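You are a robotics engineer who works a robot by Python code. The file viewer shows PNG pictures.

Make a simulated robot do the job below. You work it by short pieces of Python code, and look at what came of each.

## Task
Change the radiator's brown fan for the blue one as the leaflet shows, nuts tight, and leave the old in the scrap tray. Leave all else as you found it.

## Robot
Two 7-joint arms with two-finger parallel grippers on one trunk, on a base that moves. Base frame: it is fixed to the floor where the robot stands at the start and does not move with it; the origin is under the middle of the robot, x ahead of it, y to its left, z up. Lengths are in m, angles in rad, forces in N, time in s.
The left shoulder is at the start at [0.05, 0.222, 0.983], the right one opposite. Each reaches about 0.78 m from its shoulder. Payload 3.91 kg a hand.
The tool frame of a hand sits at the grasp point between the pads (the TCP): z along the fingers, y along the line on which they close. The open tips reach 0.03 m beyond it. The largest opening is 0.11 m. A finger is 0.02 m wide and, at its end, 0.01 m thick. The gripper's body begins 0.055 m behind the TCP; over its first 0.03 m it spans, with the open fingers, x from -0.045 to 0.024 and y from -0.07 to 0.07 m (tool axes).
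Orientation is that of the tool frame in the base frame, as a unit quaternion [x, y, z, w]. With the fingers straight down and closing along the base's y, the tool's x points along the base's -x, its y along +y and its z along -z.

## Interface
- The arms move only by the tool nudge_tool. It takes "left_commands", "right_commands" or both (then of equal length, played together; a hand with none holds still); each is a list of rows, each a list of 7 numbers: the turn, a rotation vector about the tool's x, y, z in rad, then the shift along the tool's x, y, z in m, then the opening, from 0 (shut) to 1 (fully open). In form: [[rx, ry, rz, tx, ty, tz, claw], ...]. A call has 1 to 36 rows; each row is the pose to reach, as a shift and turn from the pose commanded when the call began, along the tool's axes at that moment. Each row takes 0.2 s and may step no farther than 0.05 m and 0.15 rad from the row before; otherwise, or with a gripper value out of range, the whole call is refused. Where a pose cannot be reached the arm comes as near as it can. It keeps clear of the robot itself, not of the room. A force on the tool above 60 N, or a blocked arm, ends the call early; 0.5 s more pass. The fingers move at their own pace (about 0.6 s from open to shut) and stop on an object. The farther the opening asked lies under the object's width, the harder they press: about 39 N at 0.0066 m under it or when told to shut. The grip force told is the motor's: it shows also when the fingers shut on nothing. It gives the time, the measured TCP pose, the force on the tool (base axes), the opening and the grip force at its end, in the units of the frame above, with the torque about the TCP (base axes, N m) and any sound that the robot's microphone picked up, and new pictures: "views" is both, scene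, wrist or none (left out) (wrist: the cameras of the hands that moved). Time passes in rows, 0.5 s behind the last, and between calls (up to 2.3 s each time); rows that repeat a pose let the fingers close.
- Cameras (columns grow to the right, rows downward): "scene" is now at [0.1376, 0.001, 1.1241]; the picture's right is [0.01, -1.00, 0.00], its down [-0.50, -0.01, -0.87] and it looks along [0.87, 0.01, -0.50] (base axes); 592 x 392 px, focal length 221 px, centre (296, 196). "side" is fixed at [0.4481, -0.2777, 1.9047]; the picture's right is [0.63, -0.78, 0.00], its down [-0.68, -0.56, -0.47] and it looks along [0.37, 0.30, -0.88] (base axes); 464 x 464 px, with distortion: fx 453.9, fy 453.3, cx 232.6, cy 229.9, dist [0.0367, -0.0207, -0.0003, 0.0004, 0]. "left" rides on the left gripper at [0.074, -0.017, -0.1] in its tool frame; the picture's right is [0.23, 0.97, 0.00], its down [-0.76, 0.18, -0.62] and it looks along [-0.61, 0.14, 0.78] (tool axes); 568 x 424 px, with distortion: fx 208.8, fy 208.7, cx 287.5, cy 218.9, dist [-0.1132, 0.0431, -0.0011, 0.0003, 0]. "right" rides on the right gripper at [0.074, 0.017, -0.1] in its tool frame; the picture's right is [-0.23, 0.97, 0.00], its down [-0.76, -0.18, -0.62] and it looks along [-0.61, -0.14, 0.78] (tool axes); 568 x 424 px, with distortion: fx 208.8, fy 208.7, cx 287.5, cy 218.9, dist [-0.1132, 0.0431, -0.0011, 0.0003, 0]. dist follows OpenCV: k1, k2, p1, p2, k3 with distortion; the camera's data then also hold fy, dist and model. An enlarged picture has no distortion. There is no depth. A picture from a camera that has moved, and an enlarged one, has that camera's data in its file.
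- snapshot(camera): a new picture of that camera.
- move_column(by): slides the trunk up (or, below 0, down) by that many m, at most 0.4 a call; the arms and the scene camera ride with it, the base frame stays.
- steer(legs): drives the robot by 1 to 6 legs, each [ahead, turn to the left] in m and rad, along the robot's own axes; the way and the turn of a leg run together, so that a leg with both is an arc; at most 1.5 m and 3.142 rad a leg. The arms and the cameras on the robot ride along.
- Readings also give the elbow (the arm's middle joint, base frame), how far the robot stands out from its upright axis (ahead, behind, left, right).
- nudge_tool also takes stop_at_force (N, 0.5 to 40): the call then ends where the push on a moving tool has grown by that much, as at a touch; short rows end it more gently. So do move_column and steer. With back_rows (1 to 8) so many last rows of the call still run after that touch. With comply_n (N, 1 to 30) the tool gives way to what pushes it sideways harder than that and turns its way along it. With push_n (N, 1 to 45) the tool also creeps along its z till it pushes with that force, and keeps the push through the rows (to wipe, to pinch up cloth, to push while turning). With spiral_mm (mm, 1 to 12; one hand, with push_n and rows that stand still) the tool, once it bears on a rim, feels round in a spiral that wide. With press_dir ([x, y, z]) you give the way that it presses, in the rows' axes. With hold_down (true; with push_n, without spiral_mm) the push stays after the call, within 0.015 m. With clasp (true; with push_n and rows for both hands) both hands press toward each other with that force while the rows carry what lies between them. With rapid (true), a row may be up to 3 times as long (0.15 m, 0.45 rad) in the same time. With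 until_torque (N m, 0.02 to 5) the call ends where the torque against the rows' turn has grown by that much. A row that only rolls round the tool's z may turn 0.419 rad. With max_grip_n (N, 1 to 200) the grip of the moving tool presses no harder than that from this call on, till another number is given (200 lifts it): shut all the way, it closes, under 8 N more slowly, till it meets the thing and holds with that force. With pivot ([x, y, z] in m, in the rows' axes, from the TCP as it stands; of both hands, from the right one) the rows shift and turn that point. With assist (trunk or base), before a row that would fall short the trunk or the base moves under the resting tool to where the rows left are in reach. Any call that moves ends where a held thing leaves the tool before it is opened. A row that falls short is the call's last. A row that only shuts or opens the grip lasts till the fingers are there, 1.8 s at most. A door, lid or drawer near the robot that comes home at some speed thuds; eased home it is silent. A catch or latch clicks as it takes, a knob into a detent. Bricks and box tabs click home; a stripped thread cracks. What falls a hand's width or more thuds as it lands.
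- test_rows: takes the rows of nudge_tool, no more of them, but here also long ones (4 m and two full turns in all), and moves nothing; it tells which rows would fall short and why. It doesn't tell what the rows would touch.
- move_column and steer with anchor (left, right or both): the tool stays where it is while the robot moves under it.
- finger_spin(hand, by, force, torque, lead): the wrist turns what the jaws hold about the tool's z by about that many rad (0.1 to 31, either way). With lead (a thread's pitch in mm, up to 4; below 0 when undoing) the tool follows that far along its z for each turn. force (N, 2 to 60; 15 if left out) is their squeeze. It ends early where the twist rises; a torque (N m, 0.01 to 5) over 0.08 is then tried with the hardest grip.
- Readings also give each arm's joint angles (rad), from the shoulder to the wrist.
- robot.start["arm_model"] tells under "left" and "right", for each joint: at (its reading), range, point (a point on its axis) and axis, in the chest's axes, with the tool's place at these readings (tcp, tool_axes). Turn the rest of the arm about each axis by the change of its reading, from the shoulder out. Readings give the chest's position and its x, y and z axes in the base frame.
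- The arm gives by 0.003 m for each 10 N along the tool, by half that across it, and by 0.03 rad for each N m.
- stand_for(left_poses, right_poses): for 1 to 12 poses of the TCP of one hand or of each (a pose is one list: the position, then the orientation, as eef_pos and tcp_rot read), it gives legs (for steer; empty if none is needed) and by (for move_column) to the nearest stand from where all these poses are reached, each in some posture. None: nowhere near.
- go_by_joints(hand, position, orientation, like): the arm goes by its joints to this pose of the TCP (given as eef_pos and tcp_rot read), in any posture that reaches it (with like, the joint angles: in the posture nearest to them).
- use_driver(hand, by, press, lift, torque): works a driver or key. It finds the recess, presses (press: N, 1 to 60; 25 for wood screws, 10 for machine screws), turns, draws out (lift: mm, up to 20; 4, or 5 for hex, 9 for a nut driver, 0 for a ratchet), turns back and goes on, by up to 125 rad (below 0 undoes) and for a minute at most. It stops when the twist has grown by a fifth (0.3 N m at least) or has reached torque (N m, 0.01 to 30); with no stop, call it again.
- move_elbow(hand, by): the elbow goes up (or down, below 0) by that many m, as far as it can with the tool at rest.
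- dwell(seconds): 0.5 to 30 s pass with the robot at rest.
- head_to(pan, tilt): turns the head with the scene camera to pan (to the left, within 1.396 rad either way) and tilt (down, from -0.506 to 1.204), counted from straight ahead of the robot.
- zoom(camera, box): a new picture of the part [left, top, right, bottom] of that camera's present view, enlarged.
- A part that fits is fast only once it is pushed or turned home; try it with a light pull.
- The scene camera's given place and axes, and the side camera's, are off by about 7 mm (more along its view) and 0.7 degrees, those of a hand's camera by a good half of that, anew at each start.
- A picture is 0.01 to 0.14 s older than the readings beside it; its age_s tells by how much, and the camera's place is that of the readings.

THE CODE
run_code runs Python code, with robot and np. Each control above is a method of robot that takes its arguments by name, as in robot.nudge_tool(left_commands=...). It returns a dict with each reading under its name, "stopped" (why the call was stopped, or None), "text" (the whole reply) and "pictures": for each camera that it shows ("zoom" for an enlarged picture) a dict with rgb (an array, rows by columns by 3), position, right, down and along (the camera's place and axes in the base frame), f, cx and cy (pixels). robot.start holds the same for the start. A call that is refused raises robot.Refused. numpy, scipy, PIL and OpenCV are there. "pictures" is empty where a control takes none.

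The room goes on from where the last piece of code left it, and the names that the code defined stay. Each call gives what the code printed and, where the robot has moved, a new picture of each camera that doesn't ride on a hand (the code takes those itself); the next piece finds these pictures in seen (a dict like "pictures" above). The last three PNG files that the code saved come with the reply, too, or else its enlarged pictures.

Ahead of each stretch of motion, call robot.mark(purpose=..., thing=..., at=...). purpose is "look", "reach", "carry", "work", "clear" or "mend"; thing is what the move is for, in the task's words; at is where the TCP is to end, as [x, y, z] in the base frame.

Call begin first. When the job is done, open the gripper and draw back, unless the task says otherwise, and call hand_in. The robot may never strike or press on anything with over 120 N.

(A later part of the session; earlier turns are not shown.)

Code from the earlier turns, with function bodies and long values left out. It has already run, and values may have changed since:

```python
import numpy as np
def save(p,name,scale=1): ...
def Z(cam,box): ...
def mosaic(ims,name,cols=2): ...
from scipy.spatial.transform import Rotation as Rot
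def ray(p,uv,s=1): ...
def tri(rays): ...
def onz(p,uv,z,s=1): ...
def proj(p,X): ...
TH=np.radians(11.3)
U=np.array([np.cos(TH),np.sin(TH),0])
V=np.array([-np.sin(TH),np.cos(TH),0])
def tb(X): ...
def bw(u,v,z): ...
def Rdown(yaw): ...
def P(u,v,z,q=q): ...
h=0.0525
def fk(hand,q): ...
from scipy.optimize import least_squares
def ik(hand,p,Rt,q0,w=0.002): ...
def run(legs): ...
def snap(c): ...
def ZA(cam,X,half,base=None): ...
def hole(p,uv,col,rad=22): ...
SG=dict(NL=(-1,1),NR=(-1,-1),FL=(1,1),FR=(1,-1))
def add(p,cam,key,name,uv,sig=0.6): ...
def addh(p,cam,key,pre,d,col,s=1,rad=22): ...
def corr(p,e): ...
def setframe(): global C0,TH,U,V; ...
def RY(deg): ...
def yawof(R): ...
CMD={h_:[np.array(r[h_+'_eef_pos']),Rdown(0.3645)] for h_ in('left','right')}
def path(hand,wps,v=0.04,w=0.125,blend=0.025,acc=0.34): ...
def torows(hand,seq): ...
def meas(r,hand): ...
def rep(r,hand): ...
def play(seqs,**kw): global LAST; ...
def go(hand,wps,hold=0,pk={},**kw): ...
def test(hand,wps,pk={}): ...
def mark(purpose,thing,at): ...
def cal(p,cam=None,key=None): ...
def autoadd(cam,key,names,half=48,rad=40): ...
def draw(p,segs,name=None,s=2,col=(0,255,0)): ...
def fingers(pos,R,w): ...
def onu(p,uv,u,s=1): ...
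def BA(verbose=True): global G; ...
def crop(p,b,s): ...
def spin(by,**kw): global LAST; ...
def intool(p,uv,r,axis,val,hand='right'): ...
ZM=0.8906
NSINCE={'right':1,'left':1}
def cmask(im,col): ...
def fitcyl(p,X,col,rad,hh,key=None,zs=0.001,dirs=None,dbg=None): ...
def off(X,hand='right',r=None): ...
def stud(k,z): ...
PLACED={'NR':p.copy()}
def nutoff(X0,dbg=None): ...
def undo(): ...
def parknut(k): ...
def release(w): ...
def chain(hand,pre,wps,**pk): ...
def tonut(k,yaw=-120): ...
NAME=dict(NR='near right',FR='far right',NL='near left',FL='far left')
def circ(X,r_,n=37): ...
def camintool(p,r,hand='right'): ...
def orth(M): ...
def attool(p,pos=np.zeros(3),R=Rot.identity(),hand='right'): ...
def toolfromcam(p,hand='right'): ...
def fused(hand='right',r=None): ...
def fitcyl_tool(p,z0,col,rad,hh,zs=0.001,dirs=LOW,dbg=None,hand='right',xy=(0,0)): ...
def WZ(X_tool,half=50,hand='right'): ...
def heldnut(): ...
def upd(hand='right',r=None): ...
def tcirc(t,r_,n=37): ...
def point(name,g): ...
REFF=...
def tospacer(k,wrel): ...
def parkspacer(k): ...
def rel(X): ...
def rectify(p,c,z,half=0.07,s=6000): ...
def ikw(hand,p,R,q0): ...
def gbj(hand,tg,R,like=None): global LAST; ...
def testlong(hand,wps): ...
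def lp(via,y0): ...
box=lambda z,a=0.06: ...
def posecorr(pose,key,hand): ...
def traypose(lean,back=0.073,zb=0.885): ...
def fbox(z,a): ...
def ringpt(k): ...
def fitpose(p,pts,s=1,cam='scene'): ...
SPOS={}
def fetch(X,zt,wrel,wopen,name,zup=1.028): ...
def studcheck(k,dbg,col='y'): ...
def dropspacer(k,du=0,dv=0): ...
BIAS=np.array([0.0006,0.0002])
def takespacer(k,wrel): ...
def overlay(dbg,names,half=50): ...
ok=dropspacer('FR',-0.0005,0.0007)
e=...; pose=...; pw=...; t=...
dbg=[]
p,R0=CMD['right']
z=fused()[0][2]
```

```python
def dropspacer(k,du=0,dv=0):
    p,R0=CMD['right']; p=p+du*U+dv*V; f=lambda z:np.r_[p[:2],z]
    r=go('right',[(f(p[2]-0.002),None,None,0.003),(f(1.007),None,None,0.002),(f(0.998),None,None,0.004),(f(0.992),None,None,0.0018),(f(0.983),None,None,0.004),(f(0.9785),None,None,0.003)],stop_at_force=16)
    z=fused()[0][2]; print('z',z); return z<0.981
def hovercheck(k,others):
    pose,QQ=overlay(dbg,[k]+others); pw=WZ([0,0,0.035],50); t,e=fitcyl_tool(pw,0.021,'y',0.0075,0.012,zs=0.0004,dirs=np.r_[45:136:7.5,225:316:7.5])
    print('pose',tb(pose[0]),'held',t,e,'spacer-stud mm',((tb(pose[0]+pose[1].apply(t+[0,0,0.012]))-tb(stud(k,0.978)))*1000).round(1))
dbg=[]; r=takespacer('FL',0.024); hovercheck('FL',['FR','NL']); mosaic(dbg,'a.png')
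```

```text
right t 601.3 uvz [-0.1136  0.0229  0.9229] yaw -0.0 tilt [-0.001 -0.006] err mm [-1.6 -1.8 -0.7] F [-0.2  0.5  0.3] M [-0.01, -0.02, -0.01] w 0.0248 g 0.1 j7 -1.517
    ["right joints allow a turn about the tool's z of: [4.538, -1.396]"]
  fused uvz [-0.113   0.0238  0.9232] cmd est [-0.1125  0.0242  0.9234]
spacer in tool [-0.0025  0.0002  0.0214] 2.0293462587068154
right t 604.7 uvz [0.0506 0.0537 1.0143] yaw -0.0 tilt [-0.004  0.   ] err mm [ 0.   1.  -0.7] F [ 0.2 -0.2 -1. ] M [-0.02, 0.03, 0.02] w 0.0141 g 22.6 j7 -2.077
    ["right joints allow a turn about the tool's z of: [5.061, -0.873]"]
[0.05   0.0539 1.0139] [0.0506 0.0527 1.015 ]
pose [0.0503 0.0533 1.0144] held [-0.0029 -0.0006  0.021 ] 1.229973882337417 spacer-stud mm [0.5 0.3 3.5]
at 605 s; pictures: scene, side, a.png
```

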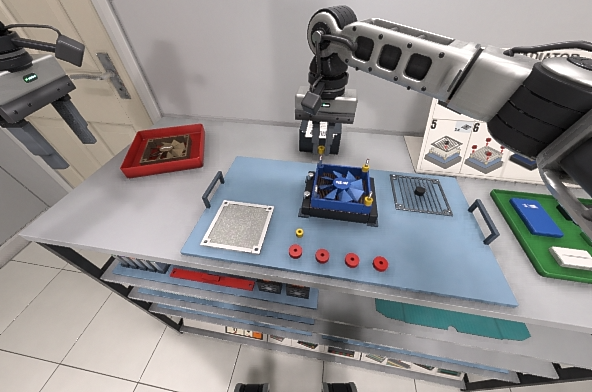

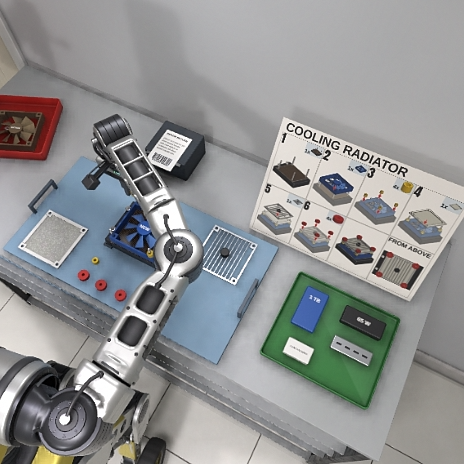

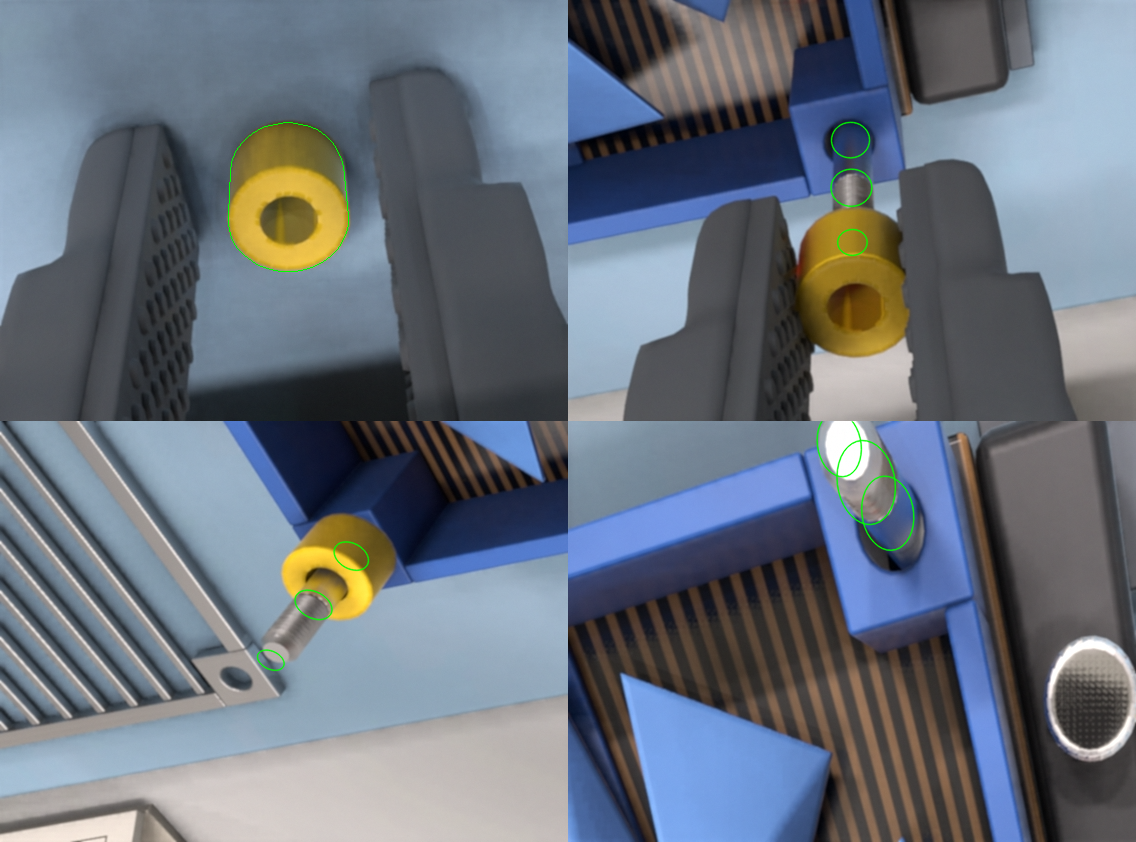

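```python
def pnp(pose,obs,sr=0.0015):
    def mk(e): return pose[0]+e[:3],Rot.from_rotvec(e[3:])*pose[1]
    f=lambda e:np.r_[np.concatenate([(proj(cal(attool(p_,*mk(e))),X)[0]-np.array(uv))/1.5 for p_,X,uv in obs]),e[:3]/0.001,e[3:]/sr]
    s=least_squares(f,np.zeros(6),x_scale=1e-3); print('pnp',s.x,s.fun[:-6].round(1)); return mk(s.x)
_d=[]; pose,QQ=overlay(_d,['FL','FR','NL'])
P2=pnp(pose,[(QQ['FR'],stud('FR',G['zs']),(277,231)),(QQ['NL'],stud('NL',G['zs']),(279,31))])
e=(tb(P2[0]+P2[1].apply([-0.0029,-0.0006,0.033]))-tb(stud('FL',0.978))); print(e*1000)
dbg=[]
ok=dropspacer('FL',float(np.clip(0.0005-e[0],-0.001,0.001)),float(np.clip(-e[1],-0.001,0.001))); dbg.append(WZ([0,0,0.02]))
if ok:
    r=takespacer('NL',0.024); hovercheck('NL',['NR','FL'])
mosaic(dbg,'a.png')
```

```text
pnp [-0.0001 -0.0002  0.0019 -0.0003  0.0001  0.0011] [ 0.4  0.8 -0.3 -0.3]
[0.4219 0.0683 5.3632]
right t 607.9 uvz [0.0502 0.0515 0.9791] yaw -0.0 tilt [-0.002  0.004] err mm [-0.4 -1.1  0.6] F [3.2 0.4 1.8] M [0.03, -0.03, -0.04] w 0.0141 g 22.7 j7 -2.07
    ["right joints allow a turn about the tool's z of: [5.061, -0.873]"]
z 0.9799232722361866
right t 611.3 uvz [-0.1137  0.0755  0.9225] yaw -0.0 tilt [-0.006  0.001] err mm [-1.   0.6 -1.1] F [ 0.7  0.7 -0.3] M [0.01, 0.01, -0.02] w 0.0251 g 0.1 j7 -1.487
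    ["right joints allow a turn about the tool's z of: [4.538, -1.396]"]
  fused uvz [-0.114   0.0757  0.9228] cmd est [-0.1131  0.0752  0.9233]
spacer in tool [-0.0014 -0.0003  0.0218] 1.851416540038484
right t 614.3 uvz [-0.0539  0.0518  1.0149] yaw -0.0 tilt [0.002 0.004] err mm [-0.6 -0.9 -0.1] F [0.3 0.  0.2] M [-0.01, 0.0, 0.0] w 0.0142 g 22.9 j7 -1.691
    ["right joints allow a turn about the tool's z of: [4.712, -1.222]"]
[-0.0542  0.0516  1.0152] [-0.0533  0.0527  1.015 ]
pose [-0.0538  0.0521  1.0151] held [-0.0021 -0.0005  0.021 ] 1.2336851863205003 spacer-stud mm [ 0.8 -0.7  4.1]
at 614 s; pictures: scene, side, a.png
```

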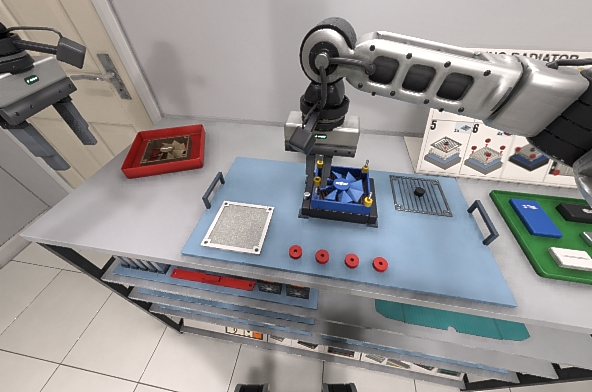

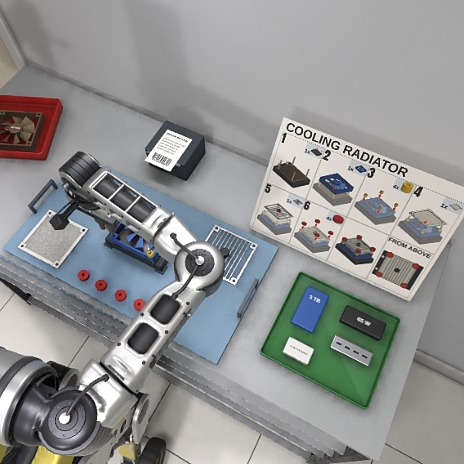

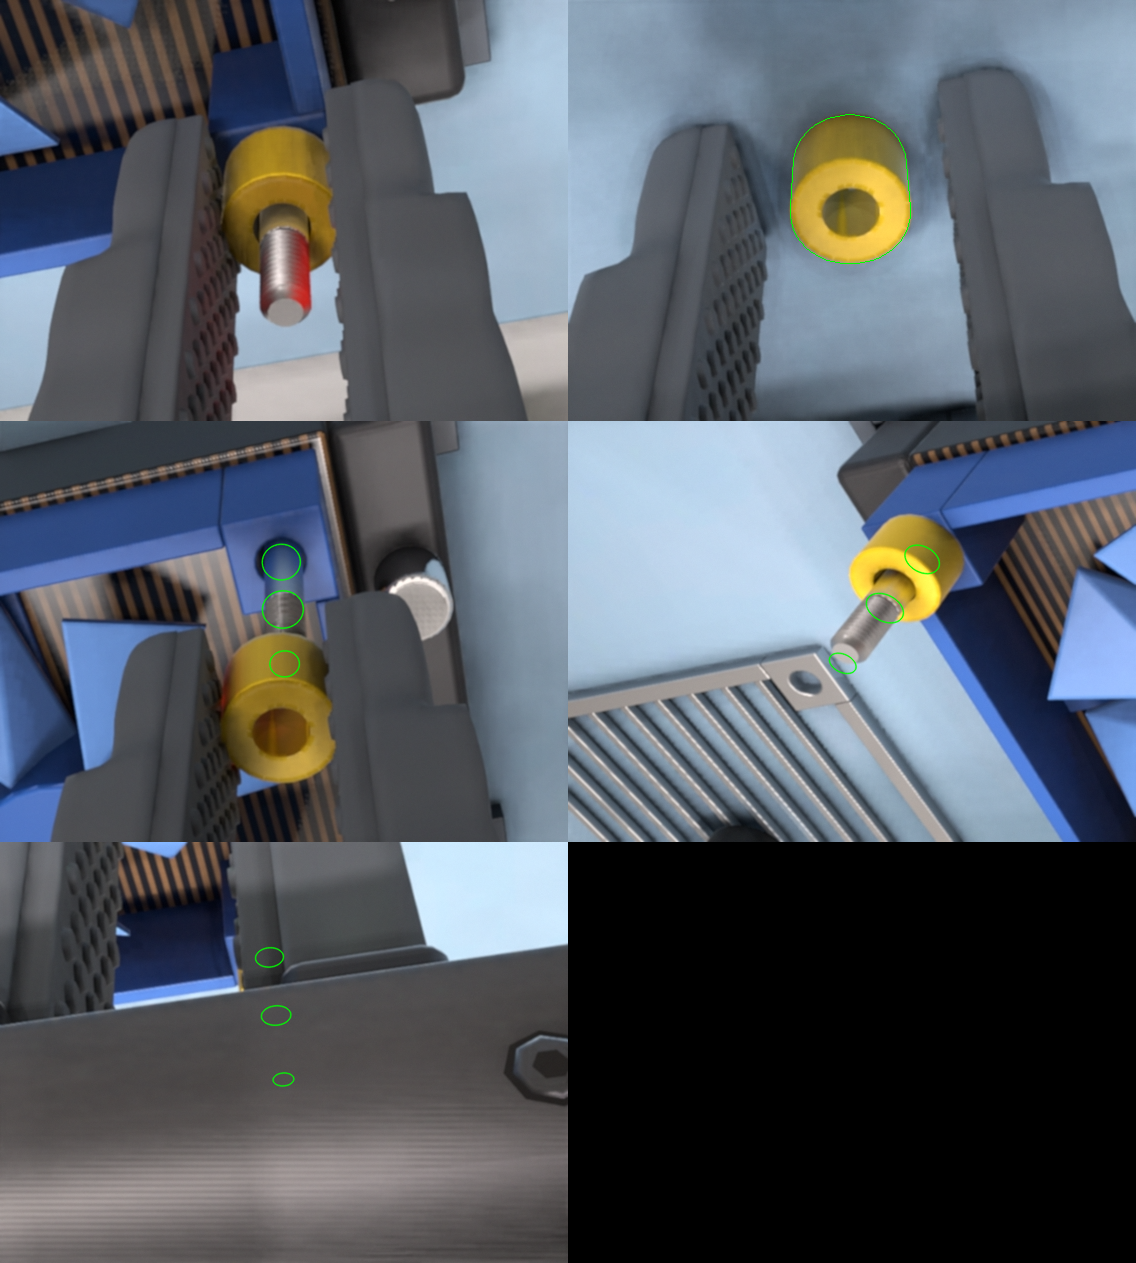

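```python
dbg=[]
ok=dropspacer('NL',-0.0001,0.0006); dbg.append(WZ([0,0,0.02])); dbg.append(ZA('scene',bw(0,0,0.95),55))
SFm=ZA('scene',bw(-0.11,0.205,0.895),52); save(SFm,'b.png',3); DFm=ZA('side',bw(-0.11,0.205,0.895),40); save(DFm,'c.png',2)
mosaic(dbg,'a.png')
```

```text
right t 617.5 uvz [-0.0544  0.0535  0.9786] yaw -0.0 tilt [0.002 0.004] err mm [-0.9  0.2  0.1] F [ 0.5 -0.7  0.4] M [0.03, -0.01, 0.01] w 0.0142 g 22.9 j7 -1.689
    ["right joints allow a turn about the tool's z of: [4.712, -1.222]"]
z 0.9794642968451224
at 618 s; pictures: scene, side, b.png, c.png, a.png
```

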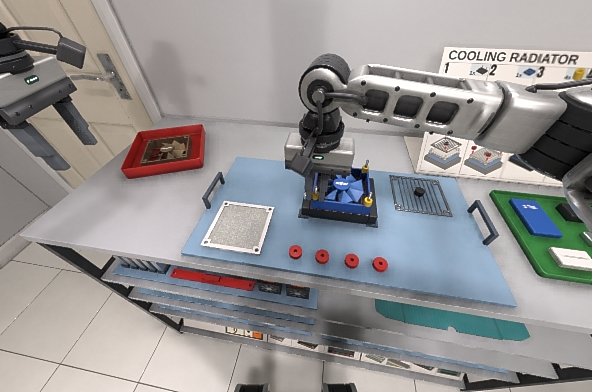

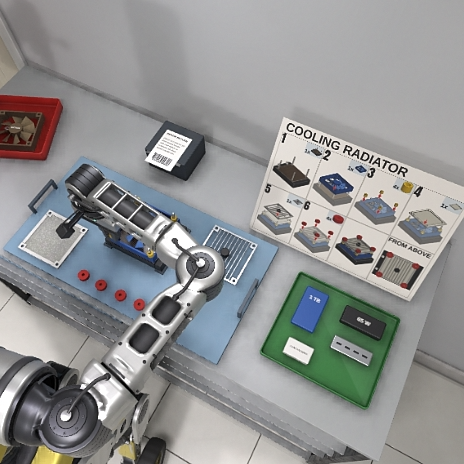

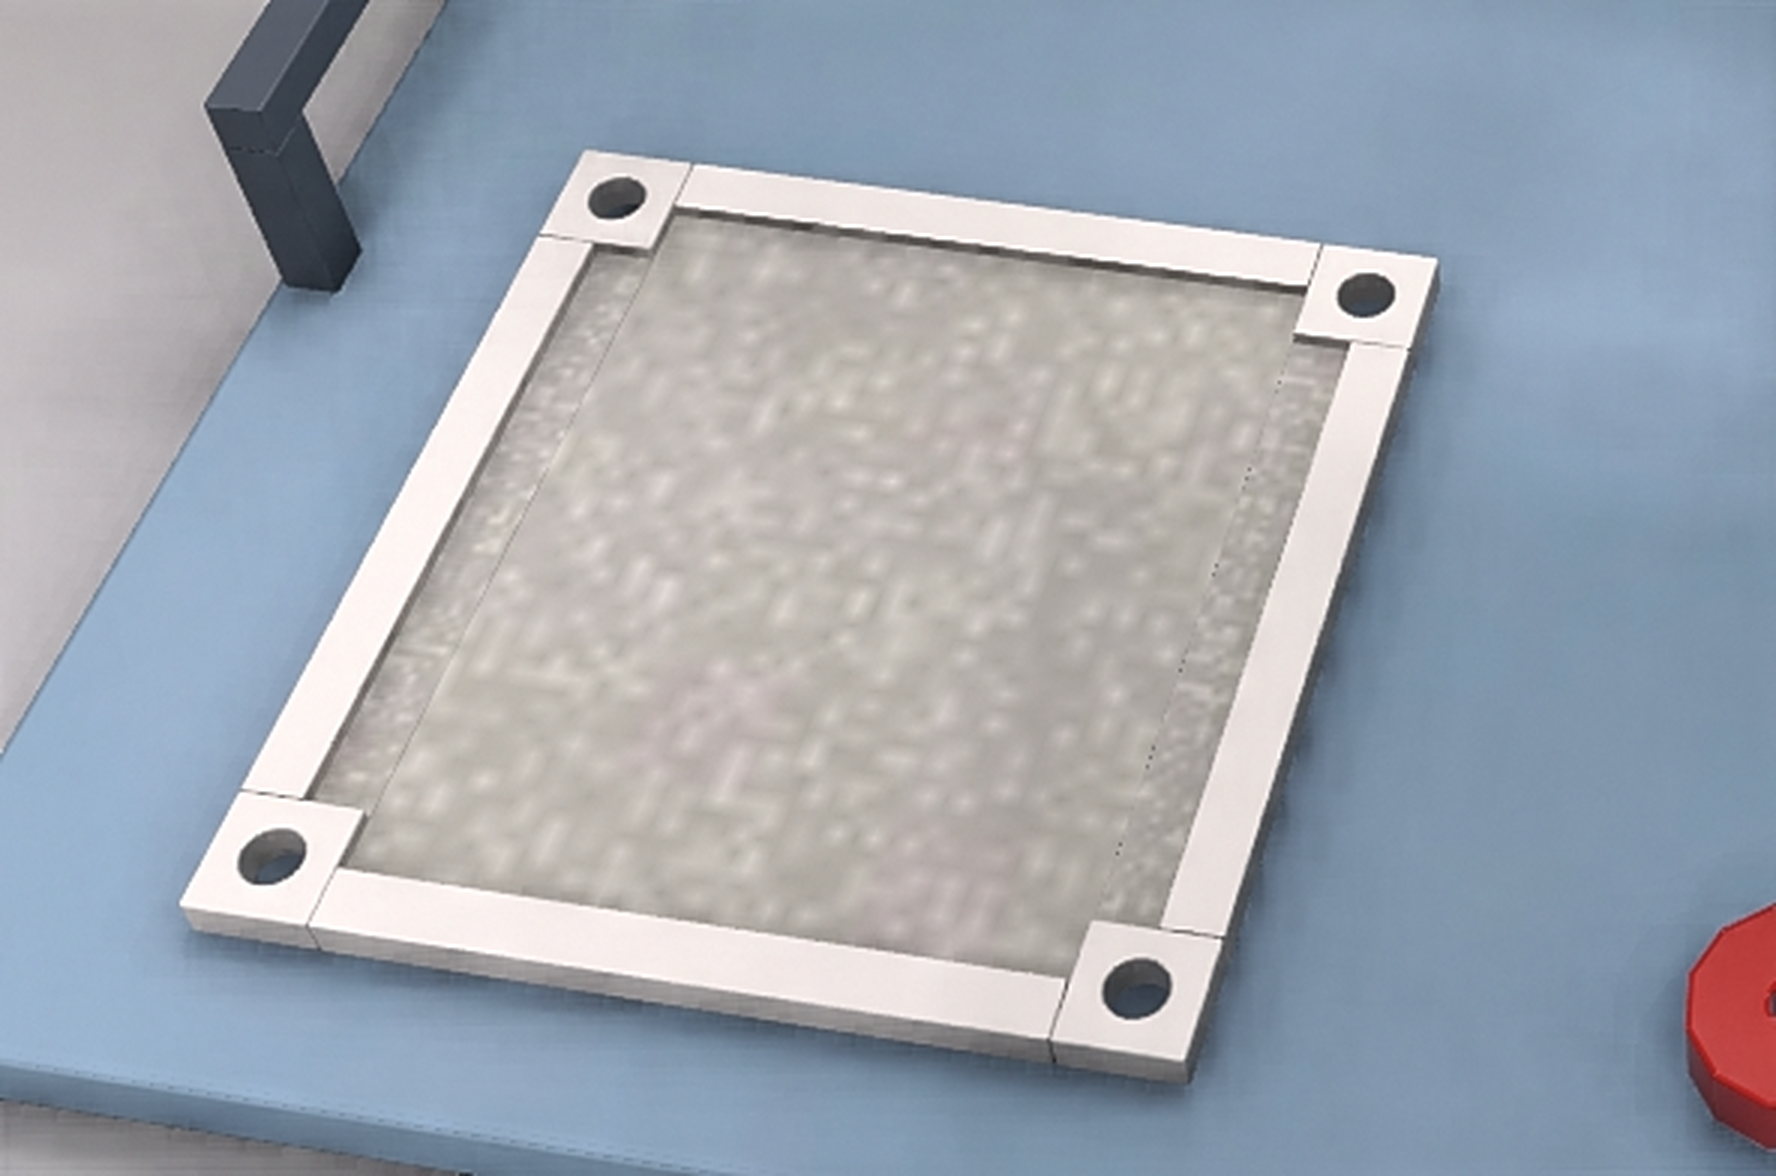

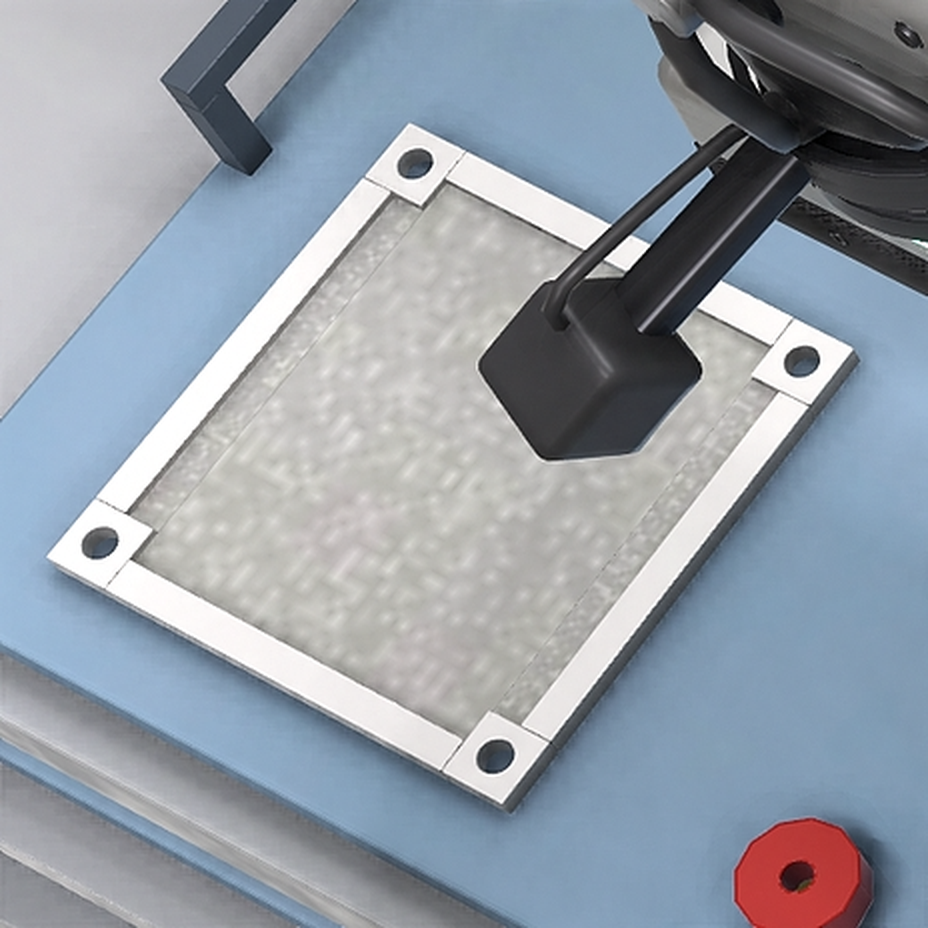

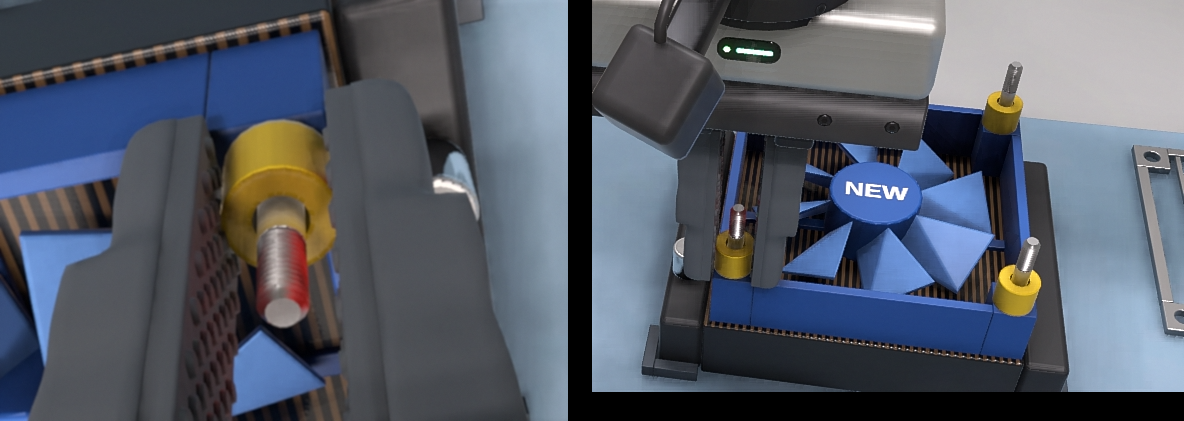

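```python
def sqfit(Hs):
    c=np.mean(list(Hs.values()),0); a=np.mean([np.arctan2(*(Hs[k]-c)[[1,0]])-np.arctan2(SG[k][1],SG[k][0])-TH for k in Hs if 1]); 
    a=np.mean([((np.arctan2(*(Hs[k]-c)[[1,0]])-np.arctan2(SG[k][1],SG[k][0])-TH+np.pi)%(2*np.pi)-np.pi) for k in Hs]); return c,a
Hs={}
for k,a_,b_ in(('FL',(617,197),(415,163)),('FR',(1366,295),(802,361)),('NL',(272,856),(100,543)),('NR',(1137,988),(495,756))):
    X,e=tri([ray(cal(SFm),a_,3),ray(cal(DFm),b_,2)]); Hs[k]=X; print(k,tb(X),e)
fc,fa=sqfit(Hs); print(tb(fc),np.degrees(fa))
Rf_=RY(np.degrees(fa)); tg=fc+Rf_.apply([0,-0.0565,0]); tg[2]=0.9242; p=CMD['right'][0]
mark('reach','filter',tg)
r=play({'right':chain('right',release(0.024),[(p+[0,0,0.012],None,None,0.015),(np.r_[p[:2],1.028],None,None),(np.r_[tg[:2],1.025],Rf_,0.017),(tg+[0,0,0.012],None,None),(tg,None,None,0.005)],blend=0.02)}); print(tb(fused()[0]))
pk_=WZ([0,0,0.028],50); mosaic([pk_,ZA('scene',tg-[0,0,0.03],50)],'a.png'); SA=ZA('scene',bw(0,0,0.95),55); save(SA,'b.png',2)
```

```text
FL [-0.0581  0.2567  0.8967] [0.0, 0.0]
FR [-0.0583  0.1517  0.8965] [0.0, 0.0]
NL [-0.1633  0.2568  0.8966] [0.0, 0.0]
NR [-0.1635  0.1517  0.897 ] [0.0001, 0.0001]
[-0.1108  0.2042  0.8967] -0.07491589924974144
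right t 620.8 uvz [-0.1122  0.1479  0.9264] yaw -0.1 tilt [ 0.002 -0.002] err mm [-1.3  0.2  2.2] F [ 0.9 -0.6  3.6] M [0.03, 0.0, 0.02] w 0.0169 g 0.1 j7 -1.497
    ["right joints allow a turn about the tool's z of: [4.712, -1.396]"]
[-0.1123  0.1484  0.9267]
at 621 s; pictures: scene, side, a.png, b.png
```

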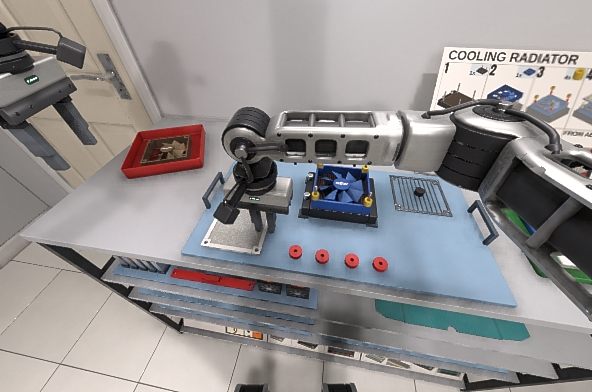

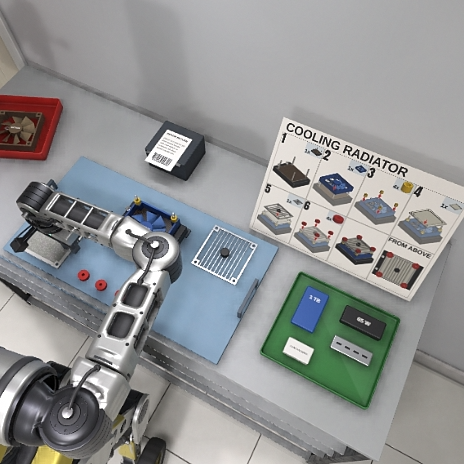

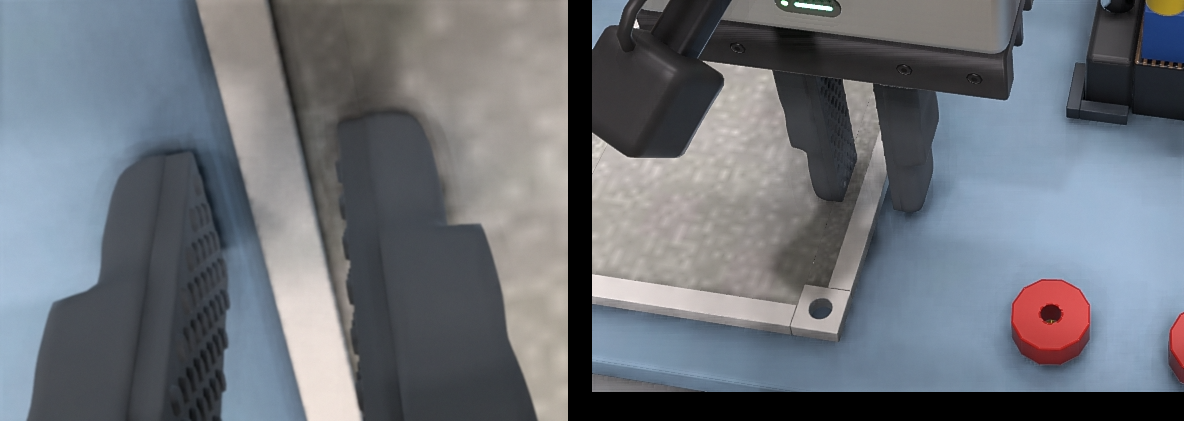

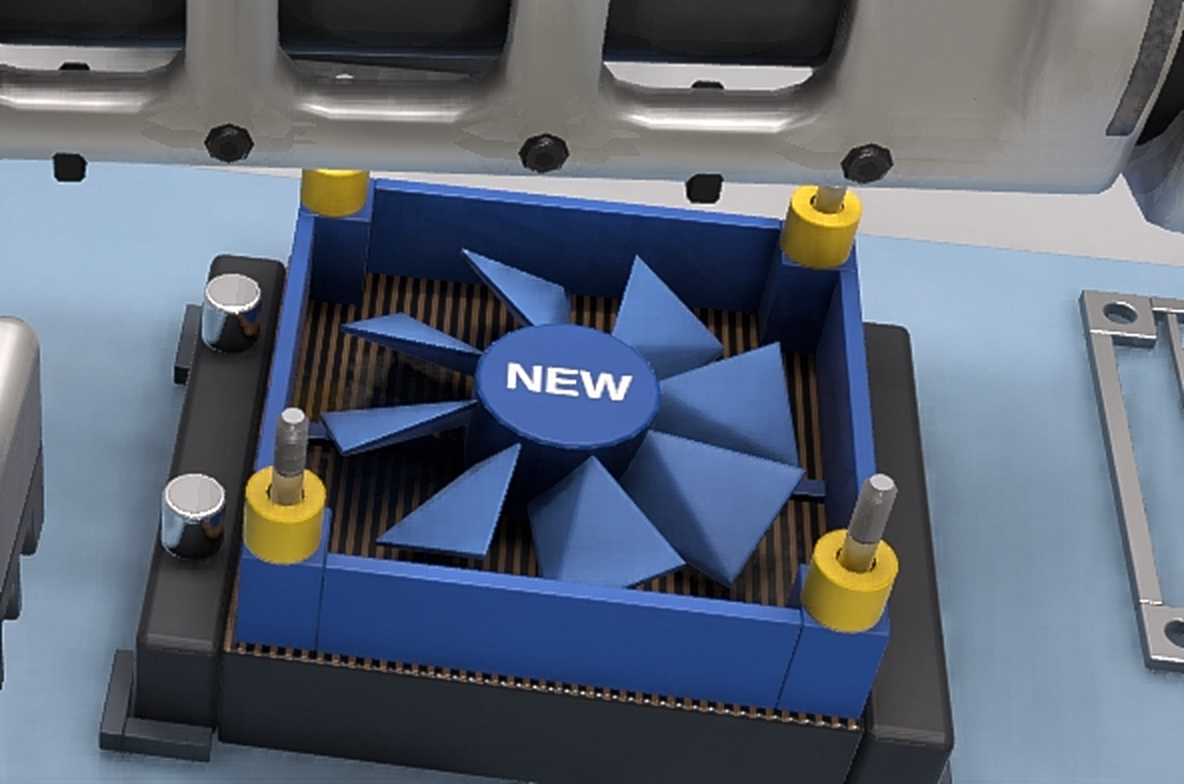

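```python
p,R0=CMD['right']; mark('carry','filter',bw(-0.001,-0.0565,0.9925))
r=play({'right':chain('right',[(p,R0,0.004/0.11)]*3,[(p+[0,0,0.013],None,None,0.005)])}); upd()
HF=[WZ([h,0.0046,0.028]),WZ([h,0.11,0.028]),WZ([-h,0.11,0.028])]
mosaic(REFF['pics'][:2]+[ZA('scene',bw(-0.11,0.2,0.9),60)]+HF,'a.png',3)
```

```text
right t 622.6 uvz [-0.1131  0.1452  0.9371] yaw -0.1 tilt [0.004 0.004] err mm [-2.2 -2.5 -0.1] F [ 0.2  0.1 -0.1] M [-0.04, -0.03, 0.02] w 0.007 g 32.2 j7 -1.492
    ["right joints allow a turn about the tool's z of: [4.538, -1.396]"]
  fused uvz [-0.1124  0.1459  0.9374] cmd est [-0.1113  0.1472  0.9373]
at 623 s; pictures: scene, side, a.png
```

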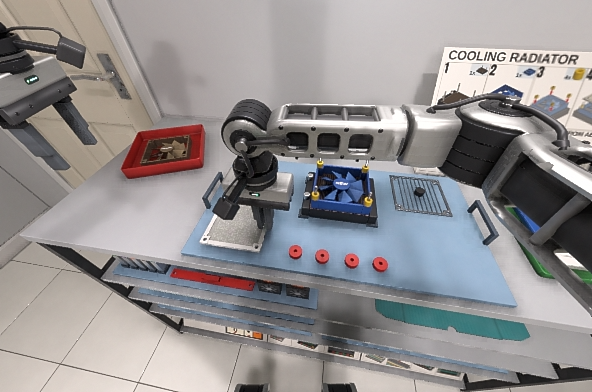

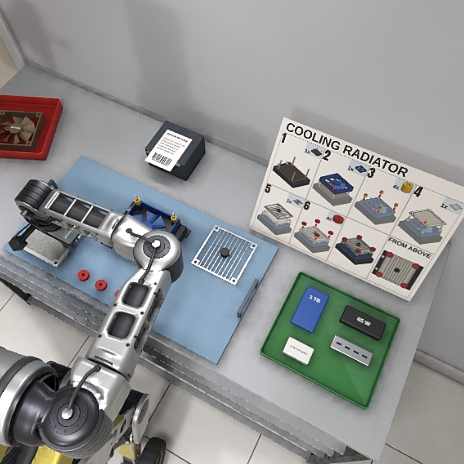

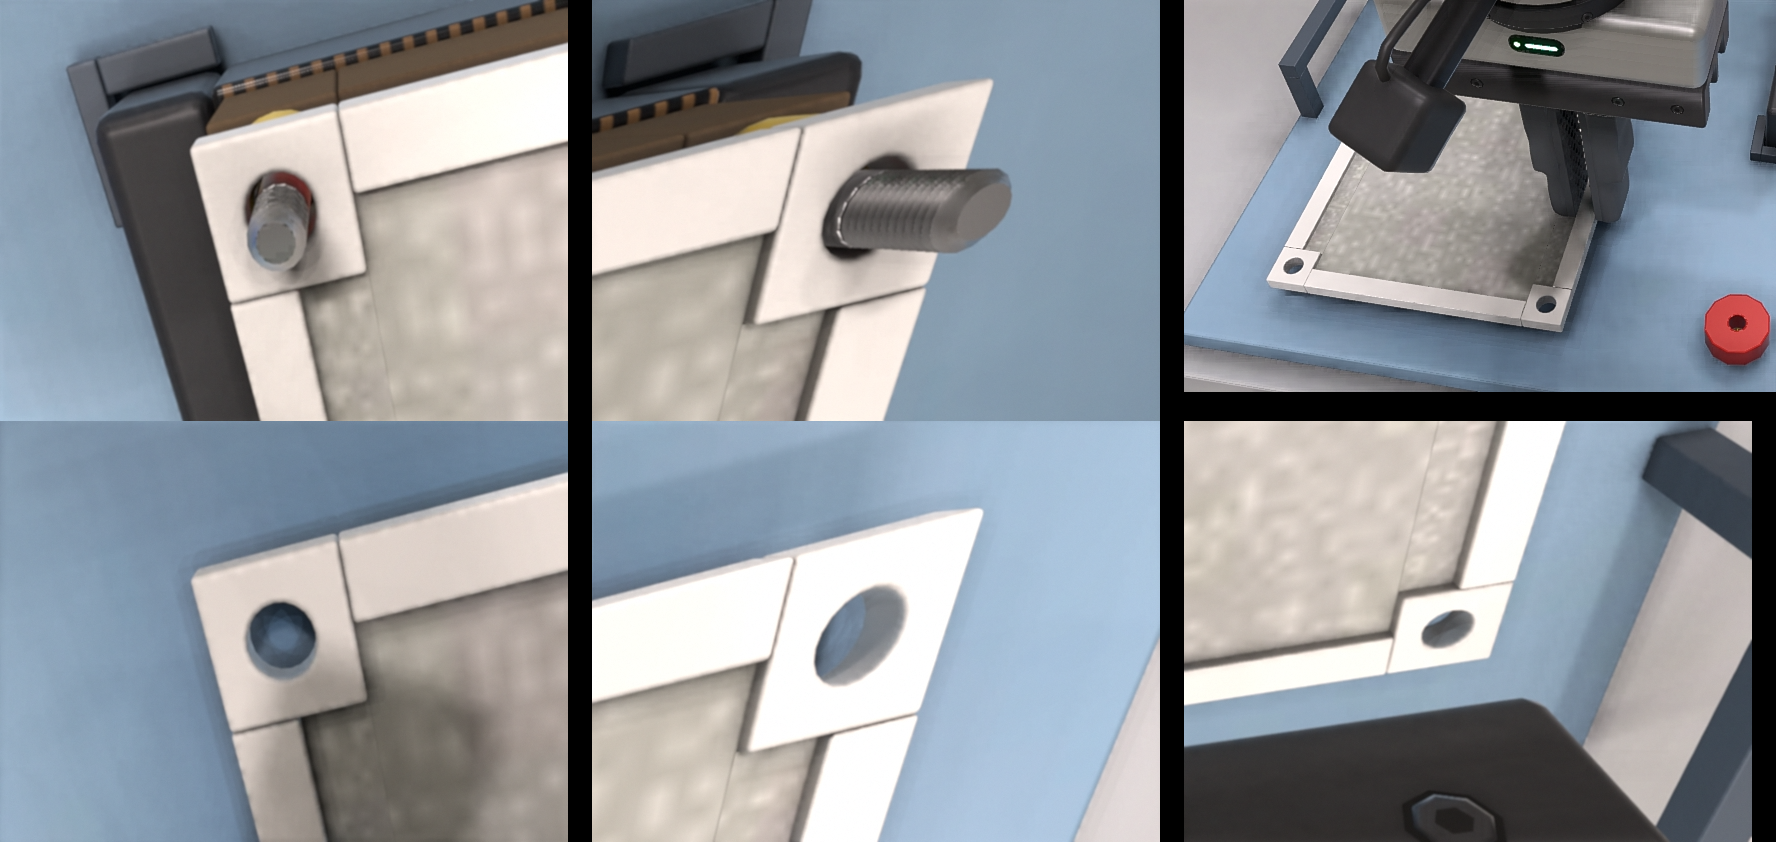

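```python
def inhand(obs,c0,zs=0.0004):
    """obs: (pic,(a,b) plate coords u,v, uv). returns plate centre (top) and rotation in the tool frame"""
    Rb=Rot.from_quat([0,1,0,0]).inv()
    def mk(e): return np.array(c0)+e[:3],Rot.from_rotvec(e[3:])*Rb
    def f(e):
        c,R=mk(e); foot=c+R.apply([0,-c0[1],0])
        return np.r_[np.concatenate([(proj(cal(attool(p_)),c+R.apply([ab[0],ab[1],0]))[0]-np.array(uv))/1.5 for p_,ab,uv in obs]),(foot[2]-c0[2])/zs,e[3:]/0.02]
    s=least_squares(f,np.zeros(6),x_scale=1e-3); print('inhand',s.x,s.fun.round(1)); return mk(s.x)
q=0.0603
cF,RF=inhand([(HF[0],(-h,-h),(281.5,219)),(HF[1],(-h,h),(268,214)),(HF[2],(h,h),(263,207)),(HF[0],(-q,-q),(193,157)),(HF[1],(-q,q),(390.5,88)),(HF[2],(q,q),(307,236))],[0,0.0565,0.0287])
cF0,RF0=inhand([(REFF['pics'][0],(-h,-h),(280.5,210)),(REFF['pics'][0],(-q,-q),(192.5,150)),(REFF['pics'][1],(-q,q),(400.5,79)),(REFF['pics'][1],(-h,h),(277,207))],[0,0.0565,0.0287])
def handfor(c,R,centre):
    Rw=Rot.from_euler('z',TH)*R.inv(); return centre-Rw.apply(c),Rw
pt,Rw=handfor(cF,RF,bw(0.0003,0.0002,0.978+0.006+0.005)); print(tb(pt),yawof(Rw),Rw.as_matrix()[:,2]@np.array([U,V]).T)
print('ref',tb(handfor(cF0,RF0,bw(0,0,0.9638))[0]))
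```

```text
inhand [-0.0002 -0.0002  0.0003  0.0038 -0.001   0.0021] [ 0.5  0.1 -0.3  0.6  1.1  0.3 -0.4 -0.1  0.1 -0.6 -1.  -0.1  0.2  0.2 -0.   0.1]
inhand [ 0.0004 -0.0001 -0.0003 -0.0063 -0.0088  0.0033] [ 0.7  1.  -0.5 -0.9  0.4 -0.4 -0.6  0.4  0.  -0.3 -0.4  0.2]
[ 0.0002 -0.0563  1.0178] 0.12042861744032507 [-0.001   0.0038]
ref [ 0.0008 -0.0562  0.9925]
at 623 s; pictures: none, as the robot has not moved
```

```python
p,R0=CMD['right']
r=go('right',[(np.r_[p[:2],1.04],None,None),(np.r_[pt[:2],1.04],Rw,None),(pt,None,None,0.01)],pk=dict(blend=0.03,v=0.03)); print(tb(fused()[0]))
HF2=[WZ([h,0.0046,0.028]),WZ([h,0.11,0.028]),WZ([-h,0.11,0.028])]
SH=ZA('scene',bw(0,0,0.97),58); DH=ZA('side',bw(0,0,0.98),42)
save(SH,'b.png',3); save(DH,'c.png',2)
z0=pt[2]-0.978
def studsegs(c,R,dz):  # where the studs should show if centred under the holes
    out=[]
    for k in SG:
        X=c+R.apply([SG[k][0]*h,SG[k][1]*h,0]); out+=[tcirc([X[0],X[1],X[2]],0.004),tcirc([X[0],X[1],X[2]+dz],0.002),tcirc([X[0],X[1],X[2]+dz+0.016],0.003)]
    return out
mosaic([draw(cal(attool(p_)),studsegs(cF,RF,0.011),s=1) for p_ in HF2],'a.png',3)
```

```text
right t 626.2 uvz [-0.0002 -0.0567  1.0182] yaw 0.4 tilt [0.    0.004] err mm [-0.4 -0.5  0.4] F [0.  0.7 0.2] M [-0.04, -0.01, 0.02] w 0.007 g 32.6 j7 -1.983
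    ["right joints allow a turn about the tool's z of: [4.887, -0.873]"]
[ 0.0003 -0.0566  1.0184]
at 626 s; pictures: scene, side, b.png, c.png, a.png
```

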